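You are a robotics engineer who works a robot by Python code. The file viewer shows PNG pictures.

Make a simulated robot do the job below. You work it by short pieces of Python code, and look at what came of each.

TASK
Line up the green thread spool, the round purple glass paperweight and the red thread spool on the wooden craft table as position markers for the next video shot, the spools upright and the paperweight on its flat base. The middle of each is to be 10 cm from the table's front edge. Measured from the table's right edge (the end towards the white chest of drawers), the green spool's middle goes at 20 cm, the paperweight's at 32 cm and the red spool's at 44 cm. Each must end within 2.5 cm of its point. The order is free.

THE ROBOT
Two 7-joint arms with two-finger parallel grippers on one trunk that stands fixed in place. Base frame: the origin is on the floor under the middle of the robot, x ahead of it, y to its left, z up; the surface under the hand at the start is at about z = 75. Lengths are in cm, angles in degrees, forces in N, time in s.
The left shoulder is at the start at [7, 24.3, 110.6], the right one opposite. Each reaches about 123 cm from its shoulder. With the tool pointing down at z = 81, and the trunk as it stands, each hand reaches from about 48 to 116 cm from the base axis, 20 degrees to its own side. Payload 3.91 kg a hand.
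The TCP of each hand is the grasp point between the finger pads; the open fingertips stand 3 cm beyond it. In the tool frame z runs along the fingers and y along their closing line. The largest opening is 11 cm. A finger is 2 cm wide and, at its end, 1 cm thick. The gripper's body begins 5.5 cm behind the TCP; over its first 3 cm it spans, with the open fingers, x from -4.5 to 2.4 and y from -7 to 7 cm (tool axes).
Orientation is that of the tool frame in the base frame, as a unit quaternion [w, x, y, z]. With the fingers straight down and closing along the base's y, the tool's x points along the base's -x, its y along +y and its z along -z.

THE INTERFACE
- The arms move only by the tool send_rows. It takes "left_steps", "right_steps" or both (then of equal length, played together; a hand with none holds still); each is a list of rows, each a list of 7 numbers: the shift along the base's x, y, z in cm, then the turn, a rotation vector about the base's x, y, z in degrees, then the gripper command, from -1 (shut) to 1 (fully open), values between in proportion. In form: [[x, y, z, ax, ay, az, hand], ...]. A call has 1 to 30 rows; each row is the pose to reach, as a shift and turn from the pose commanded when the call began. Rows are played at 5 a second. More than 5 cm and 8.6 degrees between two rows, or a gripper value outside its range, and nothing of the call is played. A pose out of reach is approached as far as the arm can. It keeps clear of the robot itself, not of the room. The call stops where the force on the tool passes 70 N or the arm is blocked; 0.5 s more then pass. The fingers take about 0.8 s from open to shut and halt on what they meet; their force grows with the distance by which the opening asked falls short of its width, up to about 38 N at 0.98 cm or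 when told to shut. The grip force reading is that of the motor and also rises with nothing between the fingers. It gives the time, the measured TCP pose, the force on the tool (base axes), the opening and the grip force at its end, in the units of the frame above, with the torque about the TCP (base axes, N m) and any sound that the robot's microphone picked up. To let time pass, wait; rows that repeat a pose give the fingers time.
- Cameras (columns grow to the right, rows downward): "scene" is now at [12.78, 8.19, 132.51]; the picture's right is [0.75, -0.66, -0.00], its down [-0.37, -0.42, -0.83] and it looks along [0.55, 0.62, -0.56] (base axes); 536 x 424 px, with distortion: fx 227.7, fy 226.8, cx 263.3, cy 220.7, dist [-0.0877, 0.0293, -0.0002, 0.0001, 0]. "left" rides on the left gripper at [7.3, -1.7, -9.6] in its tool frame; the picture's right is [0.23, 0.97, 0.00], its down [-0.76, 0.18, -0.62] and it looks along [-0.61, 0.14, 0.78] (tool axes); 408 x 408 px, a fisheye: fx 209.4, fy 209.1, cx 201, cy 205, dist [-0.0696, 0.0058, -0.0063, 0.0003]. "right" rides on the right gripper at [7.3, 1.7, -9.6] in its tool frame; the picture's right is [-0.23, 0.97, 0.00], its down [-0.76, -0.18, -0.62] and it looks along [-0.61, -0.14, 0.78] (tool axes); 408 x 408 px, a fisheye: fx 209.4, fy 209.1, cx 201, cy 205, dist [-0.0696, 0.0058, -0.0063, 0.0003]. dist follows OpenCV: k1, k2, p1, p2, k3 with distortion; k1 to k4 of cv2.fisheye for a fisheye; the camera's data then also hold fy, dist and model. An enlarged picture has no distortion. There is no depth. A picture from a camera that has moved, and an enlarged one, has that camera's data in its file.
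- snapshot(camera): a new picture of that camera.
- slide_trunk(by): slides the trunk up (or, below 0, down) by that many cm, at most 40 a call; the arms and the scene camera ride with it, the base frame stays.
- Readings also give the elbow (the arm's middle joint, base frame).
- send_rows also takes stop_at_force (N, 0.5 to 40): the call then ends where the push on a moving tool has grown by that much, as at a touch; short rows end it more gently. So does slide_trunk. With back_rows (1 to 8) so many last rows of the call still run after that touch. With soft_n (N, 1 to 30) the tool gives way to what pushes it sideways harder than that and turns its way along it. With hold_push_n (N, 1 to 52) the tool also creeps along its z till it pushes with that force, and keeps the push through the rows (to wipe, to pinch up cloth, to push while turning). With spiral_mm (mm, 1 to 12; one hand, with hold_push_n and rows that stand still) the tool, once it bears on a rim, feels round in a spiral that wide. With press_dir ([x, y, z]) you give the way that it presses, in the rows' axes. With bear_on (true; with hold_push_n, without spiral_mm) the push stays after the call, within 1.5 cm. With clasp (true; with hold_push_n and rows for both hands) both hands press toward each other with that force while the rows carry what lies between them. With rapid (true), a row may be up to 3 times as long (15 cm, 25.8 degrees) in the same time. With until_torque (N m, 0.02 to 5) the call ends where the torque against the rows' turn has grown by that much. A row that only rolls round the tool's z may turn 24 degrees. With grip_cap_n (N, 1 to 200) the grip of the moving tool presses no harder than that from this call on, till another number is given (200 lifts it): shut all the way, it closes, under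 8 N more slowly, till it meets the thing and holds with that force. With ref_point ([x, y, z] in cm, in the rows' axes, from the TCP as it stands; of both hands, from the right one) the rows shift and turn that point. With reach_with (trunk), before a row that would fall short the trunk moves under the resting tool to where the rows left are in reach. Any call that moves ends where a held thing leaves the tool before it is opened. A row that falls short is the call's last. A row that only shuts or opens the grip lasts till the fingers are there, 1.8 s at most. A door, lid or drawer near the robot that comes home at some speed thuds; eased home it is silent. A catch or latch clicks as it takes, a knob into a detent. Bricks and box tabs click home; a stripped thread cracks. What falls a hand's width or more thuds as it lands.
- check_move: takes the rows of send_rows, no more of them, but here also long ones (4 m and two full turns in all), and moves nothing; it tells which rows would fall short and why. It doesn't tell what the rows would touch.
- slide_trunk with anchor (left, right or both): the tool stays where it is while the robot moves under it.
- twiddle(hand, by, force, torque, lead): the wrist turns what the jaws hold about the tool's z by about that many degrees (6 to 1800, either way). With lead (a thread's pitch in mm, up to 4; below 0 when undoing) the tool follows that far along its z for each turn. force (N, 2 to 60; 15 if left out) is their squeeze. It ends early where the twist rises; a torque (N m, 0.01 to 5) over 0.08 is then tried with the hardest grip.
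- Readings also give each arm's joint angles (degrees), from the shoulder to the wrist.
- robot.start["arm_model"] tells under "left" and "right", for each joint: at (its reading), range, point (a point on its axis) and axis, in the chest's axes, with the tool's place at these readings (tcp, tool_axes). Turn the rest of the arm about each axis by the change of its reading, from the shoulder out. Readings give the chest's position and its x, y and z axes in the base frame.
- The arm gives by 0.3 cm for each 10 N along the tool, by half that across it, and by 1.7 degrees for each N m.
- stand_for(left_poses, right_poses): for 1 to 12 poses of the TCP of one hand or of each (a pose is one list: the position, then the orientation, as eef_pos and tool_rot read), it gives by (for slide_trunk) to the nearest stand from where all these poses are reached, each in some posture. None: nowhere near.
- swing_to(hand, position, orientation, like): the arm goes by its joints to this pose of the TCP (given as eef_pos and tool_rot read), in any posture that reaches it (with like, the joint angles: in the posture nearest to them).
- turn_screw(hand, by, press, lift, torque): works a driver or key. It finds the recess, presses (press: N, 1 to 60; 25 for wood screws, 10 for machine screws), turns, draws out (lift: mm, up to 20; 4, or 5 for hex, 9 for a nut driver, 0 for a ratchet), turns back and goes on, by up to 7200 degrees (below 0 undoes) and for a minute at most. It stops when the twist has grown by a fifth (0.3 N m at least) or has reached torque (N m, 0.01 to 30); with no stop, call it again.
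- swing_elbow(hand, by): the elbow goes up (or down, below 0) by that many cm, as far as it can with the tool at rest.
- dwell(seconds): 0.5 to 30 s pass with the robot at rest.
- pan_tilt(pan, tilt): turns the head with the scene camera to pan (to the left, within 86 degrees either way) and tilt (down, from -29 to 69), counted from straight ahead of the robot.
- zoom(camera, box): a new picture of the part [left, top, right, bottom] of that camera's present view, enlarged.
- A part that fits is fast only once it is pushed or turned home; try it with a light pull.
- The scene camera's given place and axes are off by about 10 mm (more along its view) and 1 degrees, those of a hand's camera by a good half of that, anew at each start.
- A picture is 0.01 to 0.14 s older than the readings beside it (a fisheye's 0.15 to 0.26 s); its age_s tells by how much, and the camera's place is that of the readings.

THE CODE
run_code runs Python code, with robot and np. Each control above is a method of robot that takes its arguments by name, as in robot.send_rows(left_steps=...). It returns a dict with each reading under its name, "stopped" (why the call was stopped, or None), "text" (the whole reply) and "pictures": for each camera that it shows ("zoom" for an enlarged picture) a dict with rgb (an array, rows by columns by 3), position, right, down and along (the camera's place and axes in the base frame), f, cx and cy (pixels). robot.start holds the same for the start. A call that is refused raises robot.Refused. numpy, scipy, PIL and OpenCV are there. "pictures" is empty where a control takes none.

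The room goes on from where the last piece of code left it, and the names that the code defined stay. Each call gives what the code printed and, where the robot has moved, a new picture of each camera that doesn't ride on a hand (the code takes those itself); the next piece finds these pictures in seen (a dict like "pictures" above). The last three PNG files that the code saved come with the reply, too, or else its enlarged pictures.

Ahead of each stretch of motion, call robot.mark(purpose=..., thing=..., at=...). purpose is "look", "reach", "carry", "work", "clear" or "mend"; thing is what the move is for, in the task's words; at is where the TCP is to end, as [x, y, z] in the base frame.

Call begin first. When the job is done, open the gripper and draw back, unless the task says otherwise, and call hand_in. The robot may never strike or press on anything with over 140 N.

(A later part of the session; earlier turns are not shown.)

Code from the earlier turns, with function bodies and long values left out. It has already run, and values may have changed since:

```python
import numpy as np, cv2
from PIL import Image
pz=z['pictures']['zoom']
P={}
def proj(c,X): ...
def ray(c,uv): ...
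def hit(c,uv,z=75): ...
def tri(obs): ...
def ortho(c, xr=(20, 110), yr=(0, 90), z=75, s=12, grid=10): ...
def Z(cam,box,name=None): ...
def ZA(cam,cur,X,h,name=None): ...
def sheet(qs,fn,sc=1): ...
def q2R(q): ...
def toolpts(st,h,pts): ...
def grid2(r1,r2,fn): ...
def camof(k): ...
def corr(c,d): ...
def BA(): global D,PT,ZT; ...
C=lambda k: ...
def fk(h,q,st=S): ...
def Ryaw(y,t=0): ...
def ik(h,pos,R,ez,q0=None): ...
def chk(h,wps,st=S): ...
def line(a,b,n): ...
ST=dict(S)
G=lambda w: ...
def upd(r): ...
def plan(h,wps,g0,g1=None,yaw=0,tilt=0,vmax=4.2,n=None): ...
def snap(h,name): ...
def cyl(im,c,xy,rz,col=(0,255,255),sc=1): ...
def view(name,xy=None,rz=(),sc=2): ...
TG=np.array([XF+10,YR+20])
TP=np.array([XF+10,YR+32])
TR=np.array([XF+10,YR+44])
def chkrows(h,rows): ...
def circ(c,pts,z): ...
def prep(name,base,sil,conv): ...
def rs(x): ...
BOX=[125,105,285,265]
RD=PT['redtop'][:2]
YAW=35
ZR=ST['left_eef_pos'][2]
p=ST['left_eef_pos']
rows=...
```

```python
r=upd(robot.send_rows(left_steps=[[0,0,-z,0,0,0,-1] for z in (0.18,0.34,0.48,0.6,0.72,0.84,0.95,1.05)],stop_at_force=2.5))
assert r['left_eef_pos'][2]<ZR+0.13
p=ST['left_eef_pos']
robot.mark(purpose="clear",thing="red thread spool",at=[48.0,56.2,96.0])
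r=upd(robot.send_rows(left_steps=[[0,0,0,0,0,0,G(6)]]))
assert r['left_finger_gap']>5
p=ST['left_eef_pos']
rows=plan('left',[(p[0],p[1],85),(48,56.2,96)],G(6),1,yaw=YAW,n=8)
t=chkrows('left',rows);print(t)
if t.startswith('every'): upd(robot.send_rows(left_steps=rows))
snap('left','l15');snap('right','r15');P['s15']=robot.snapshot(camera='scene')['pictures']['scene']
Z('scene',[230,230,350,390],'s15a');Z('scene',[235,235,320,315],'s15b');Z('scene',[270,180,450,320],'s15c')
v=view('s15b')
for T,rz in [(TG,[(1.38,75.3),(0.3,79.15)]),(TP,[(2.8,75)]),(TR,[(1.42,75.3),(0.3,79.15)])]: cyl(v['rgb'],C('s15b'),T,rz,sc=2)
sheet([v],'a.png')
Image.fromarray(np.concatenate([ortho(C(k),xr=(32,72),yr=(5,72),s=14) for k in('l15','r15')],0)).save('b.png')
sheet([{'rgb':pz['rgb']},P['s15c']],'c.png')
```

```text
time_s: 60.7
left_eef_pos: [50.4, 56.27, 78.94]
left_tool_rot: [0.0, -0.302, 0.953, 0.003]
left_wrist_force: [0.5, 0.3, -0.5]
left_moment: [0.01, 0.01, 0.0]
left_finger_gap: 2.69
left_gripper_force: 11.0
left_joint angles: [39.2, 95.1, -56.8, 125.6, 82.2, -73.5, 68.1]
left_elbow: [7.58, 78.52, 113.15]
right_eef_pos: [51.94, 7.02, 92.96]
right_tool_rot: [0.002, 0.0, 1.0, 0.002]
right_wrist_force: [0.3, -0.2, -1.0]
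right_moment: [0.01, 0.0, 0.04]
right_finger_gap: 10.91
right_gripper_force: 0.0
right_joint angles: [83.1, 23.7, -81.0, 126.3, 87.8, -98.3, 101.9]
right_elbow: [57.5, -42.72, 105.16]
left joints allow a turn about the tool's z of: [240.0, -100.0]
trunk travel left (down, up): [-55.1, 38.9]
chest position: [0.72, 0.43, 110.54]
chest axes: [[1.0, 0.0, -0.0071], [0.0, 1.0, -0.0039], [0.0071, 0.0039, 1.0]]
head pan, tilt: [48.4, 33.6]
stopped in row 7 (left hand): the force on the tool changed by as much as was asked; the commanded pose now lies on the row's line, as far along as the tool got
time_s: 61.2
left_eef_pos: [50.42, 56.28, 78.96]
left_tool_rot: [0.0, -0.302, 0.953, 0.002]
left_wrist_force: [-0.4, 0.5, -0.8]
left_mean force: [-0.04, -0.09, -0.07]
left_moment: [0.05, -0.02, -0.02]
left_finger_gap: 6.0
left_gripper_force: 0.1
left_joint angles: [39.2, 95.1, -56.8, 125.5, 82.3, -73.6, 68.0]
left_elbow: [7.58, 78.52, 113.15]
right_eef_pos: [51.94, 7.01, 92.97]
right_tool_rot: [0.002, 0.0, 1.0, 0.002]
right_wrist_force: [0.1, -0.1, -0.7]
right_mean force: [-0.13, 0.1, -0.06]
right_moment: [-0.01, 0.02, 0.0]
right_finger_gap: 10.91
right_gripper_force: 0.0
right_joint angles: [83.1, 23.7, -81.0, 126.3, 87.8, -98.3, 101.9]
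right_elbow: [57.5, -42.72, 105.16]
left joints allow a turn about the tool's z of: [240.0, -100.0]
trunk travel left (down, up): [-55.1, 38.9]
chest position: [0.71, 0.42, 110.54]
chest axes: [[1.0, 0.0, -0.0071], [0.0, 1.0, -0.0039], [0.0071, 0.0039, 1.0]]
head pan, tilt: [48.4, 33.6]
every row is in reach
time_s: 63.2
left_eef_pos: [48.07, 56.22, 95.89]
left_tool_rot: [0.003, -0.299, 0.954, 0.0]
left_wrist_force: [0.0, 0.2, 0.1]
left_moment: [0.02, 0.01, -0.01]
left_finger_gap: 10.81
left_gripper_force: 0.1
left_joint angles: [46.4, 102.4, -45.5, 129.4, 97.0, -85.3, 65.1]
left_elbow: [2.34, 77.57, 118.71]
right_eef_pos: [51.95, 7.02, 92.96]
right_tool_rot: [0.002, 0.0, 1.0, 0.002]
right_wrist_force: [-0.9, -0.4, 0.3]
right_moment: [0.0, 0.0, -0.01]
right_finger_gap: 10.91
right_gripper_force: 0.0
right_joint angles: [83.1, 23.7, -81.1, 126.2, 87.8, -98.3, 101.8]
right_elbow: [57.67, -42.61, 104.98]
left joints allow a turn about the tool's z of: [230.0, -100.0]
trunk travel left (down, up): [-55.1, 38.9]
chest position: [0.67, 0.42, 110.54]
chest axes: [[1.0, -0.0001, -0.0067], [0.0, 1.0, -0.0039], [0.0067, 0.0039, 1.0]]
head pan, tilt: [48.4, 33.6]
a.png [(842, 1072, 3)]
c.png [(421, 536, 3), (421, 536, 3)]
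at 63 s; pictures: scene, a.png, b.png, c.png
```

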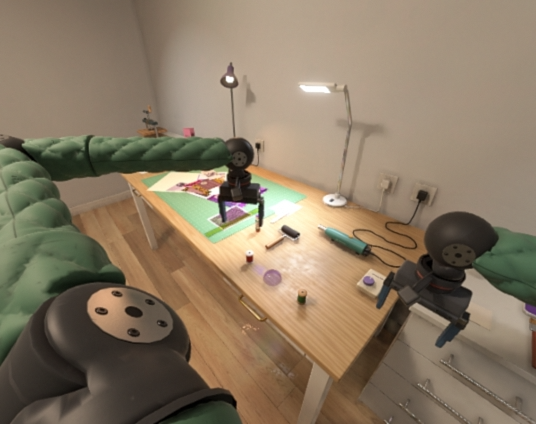

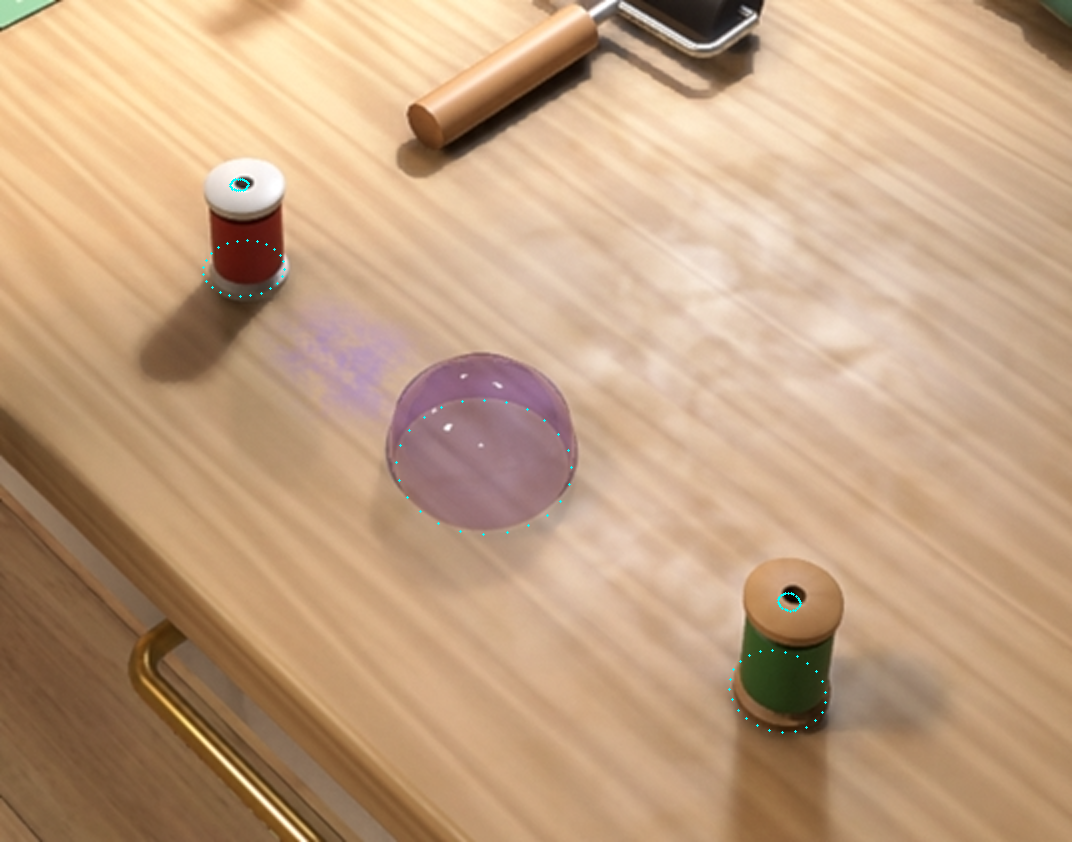

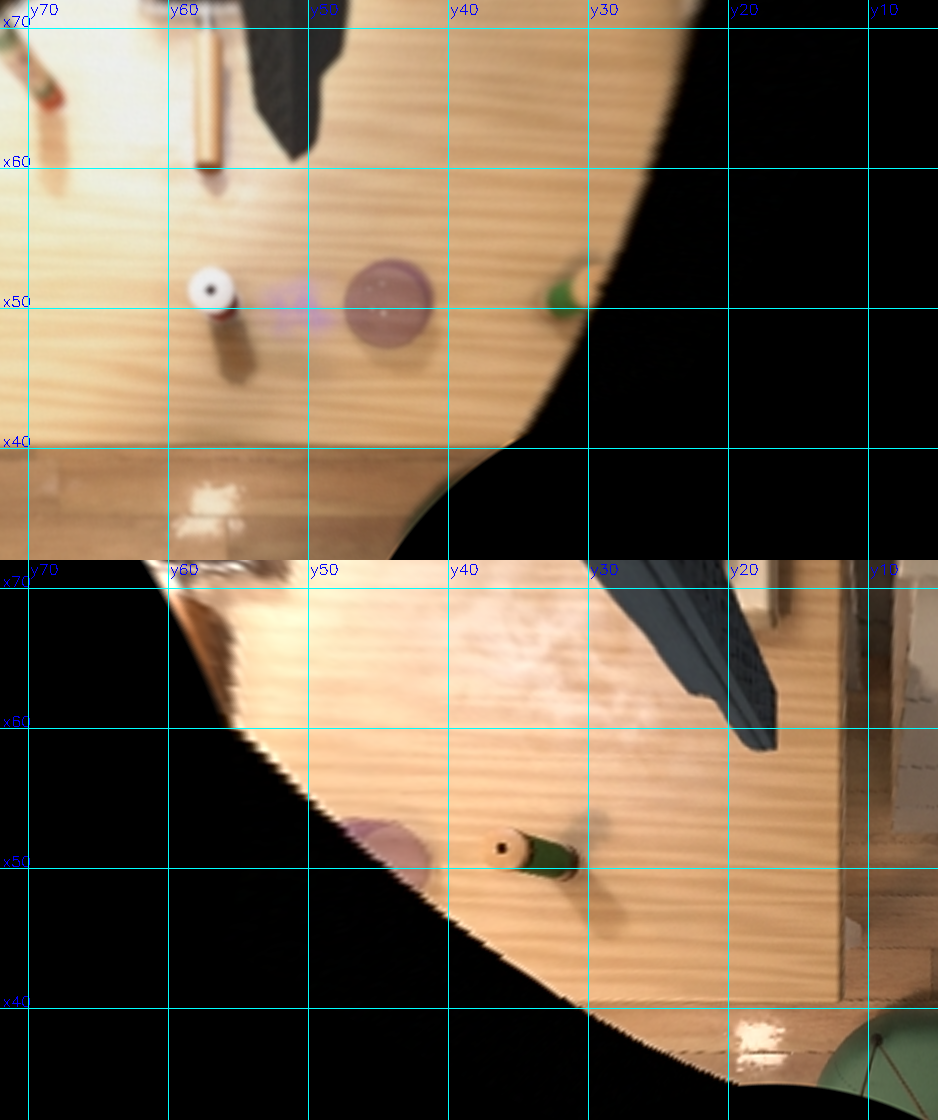

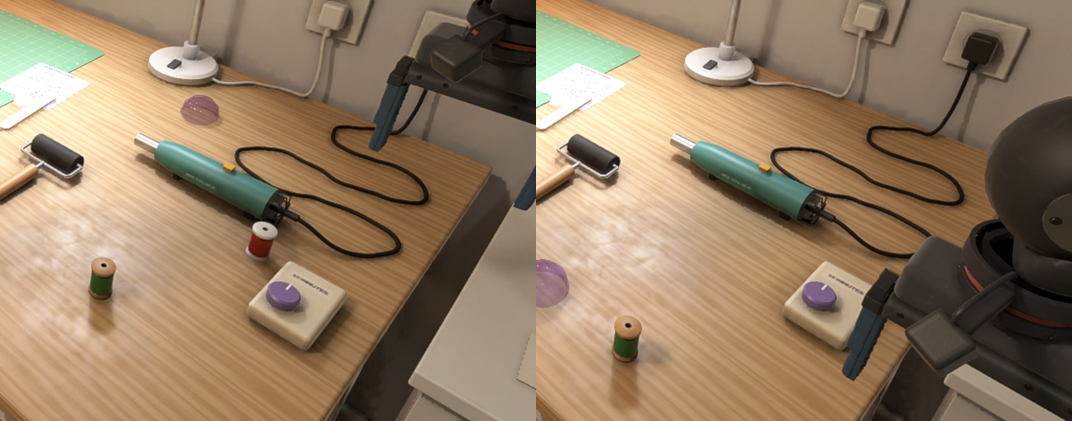

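Request:
hand_in()

```text
Handed in.
```

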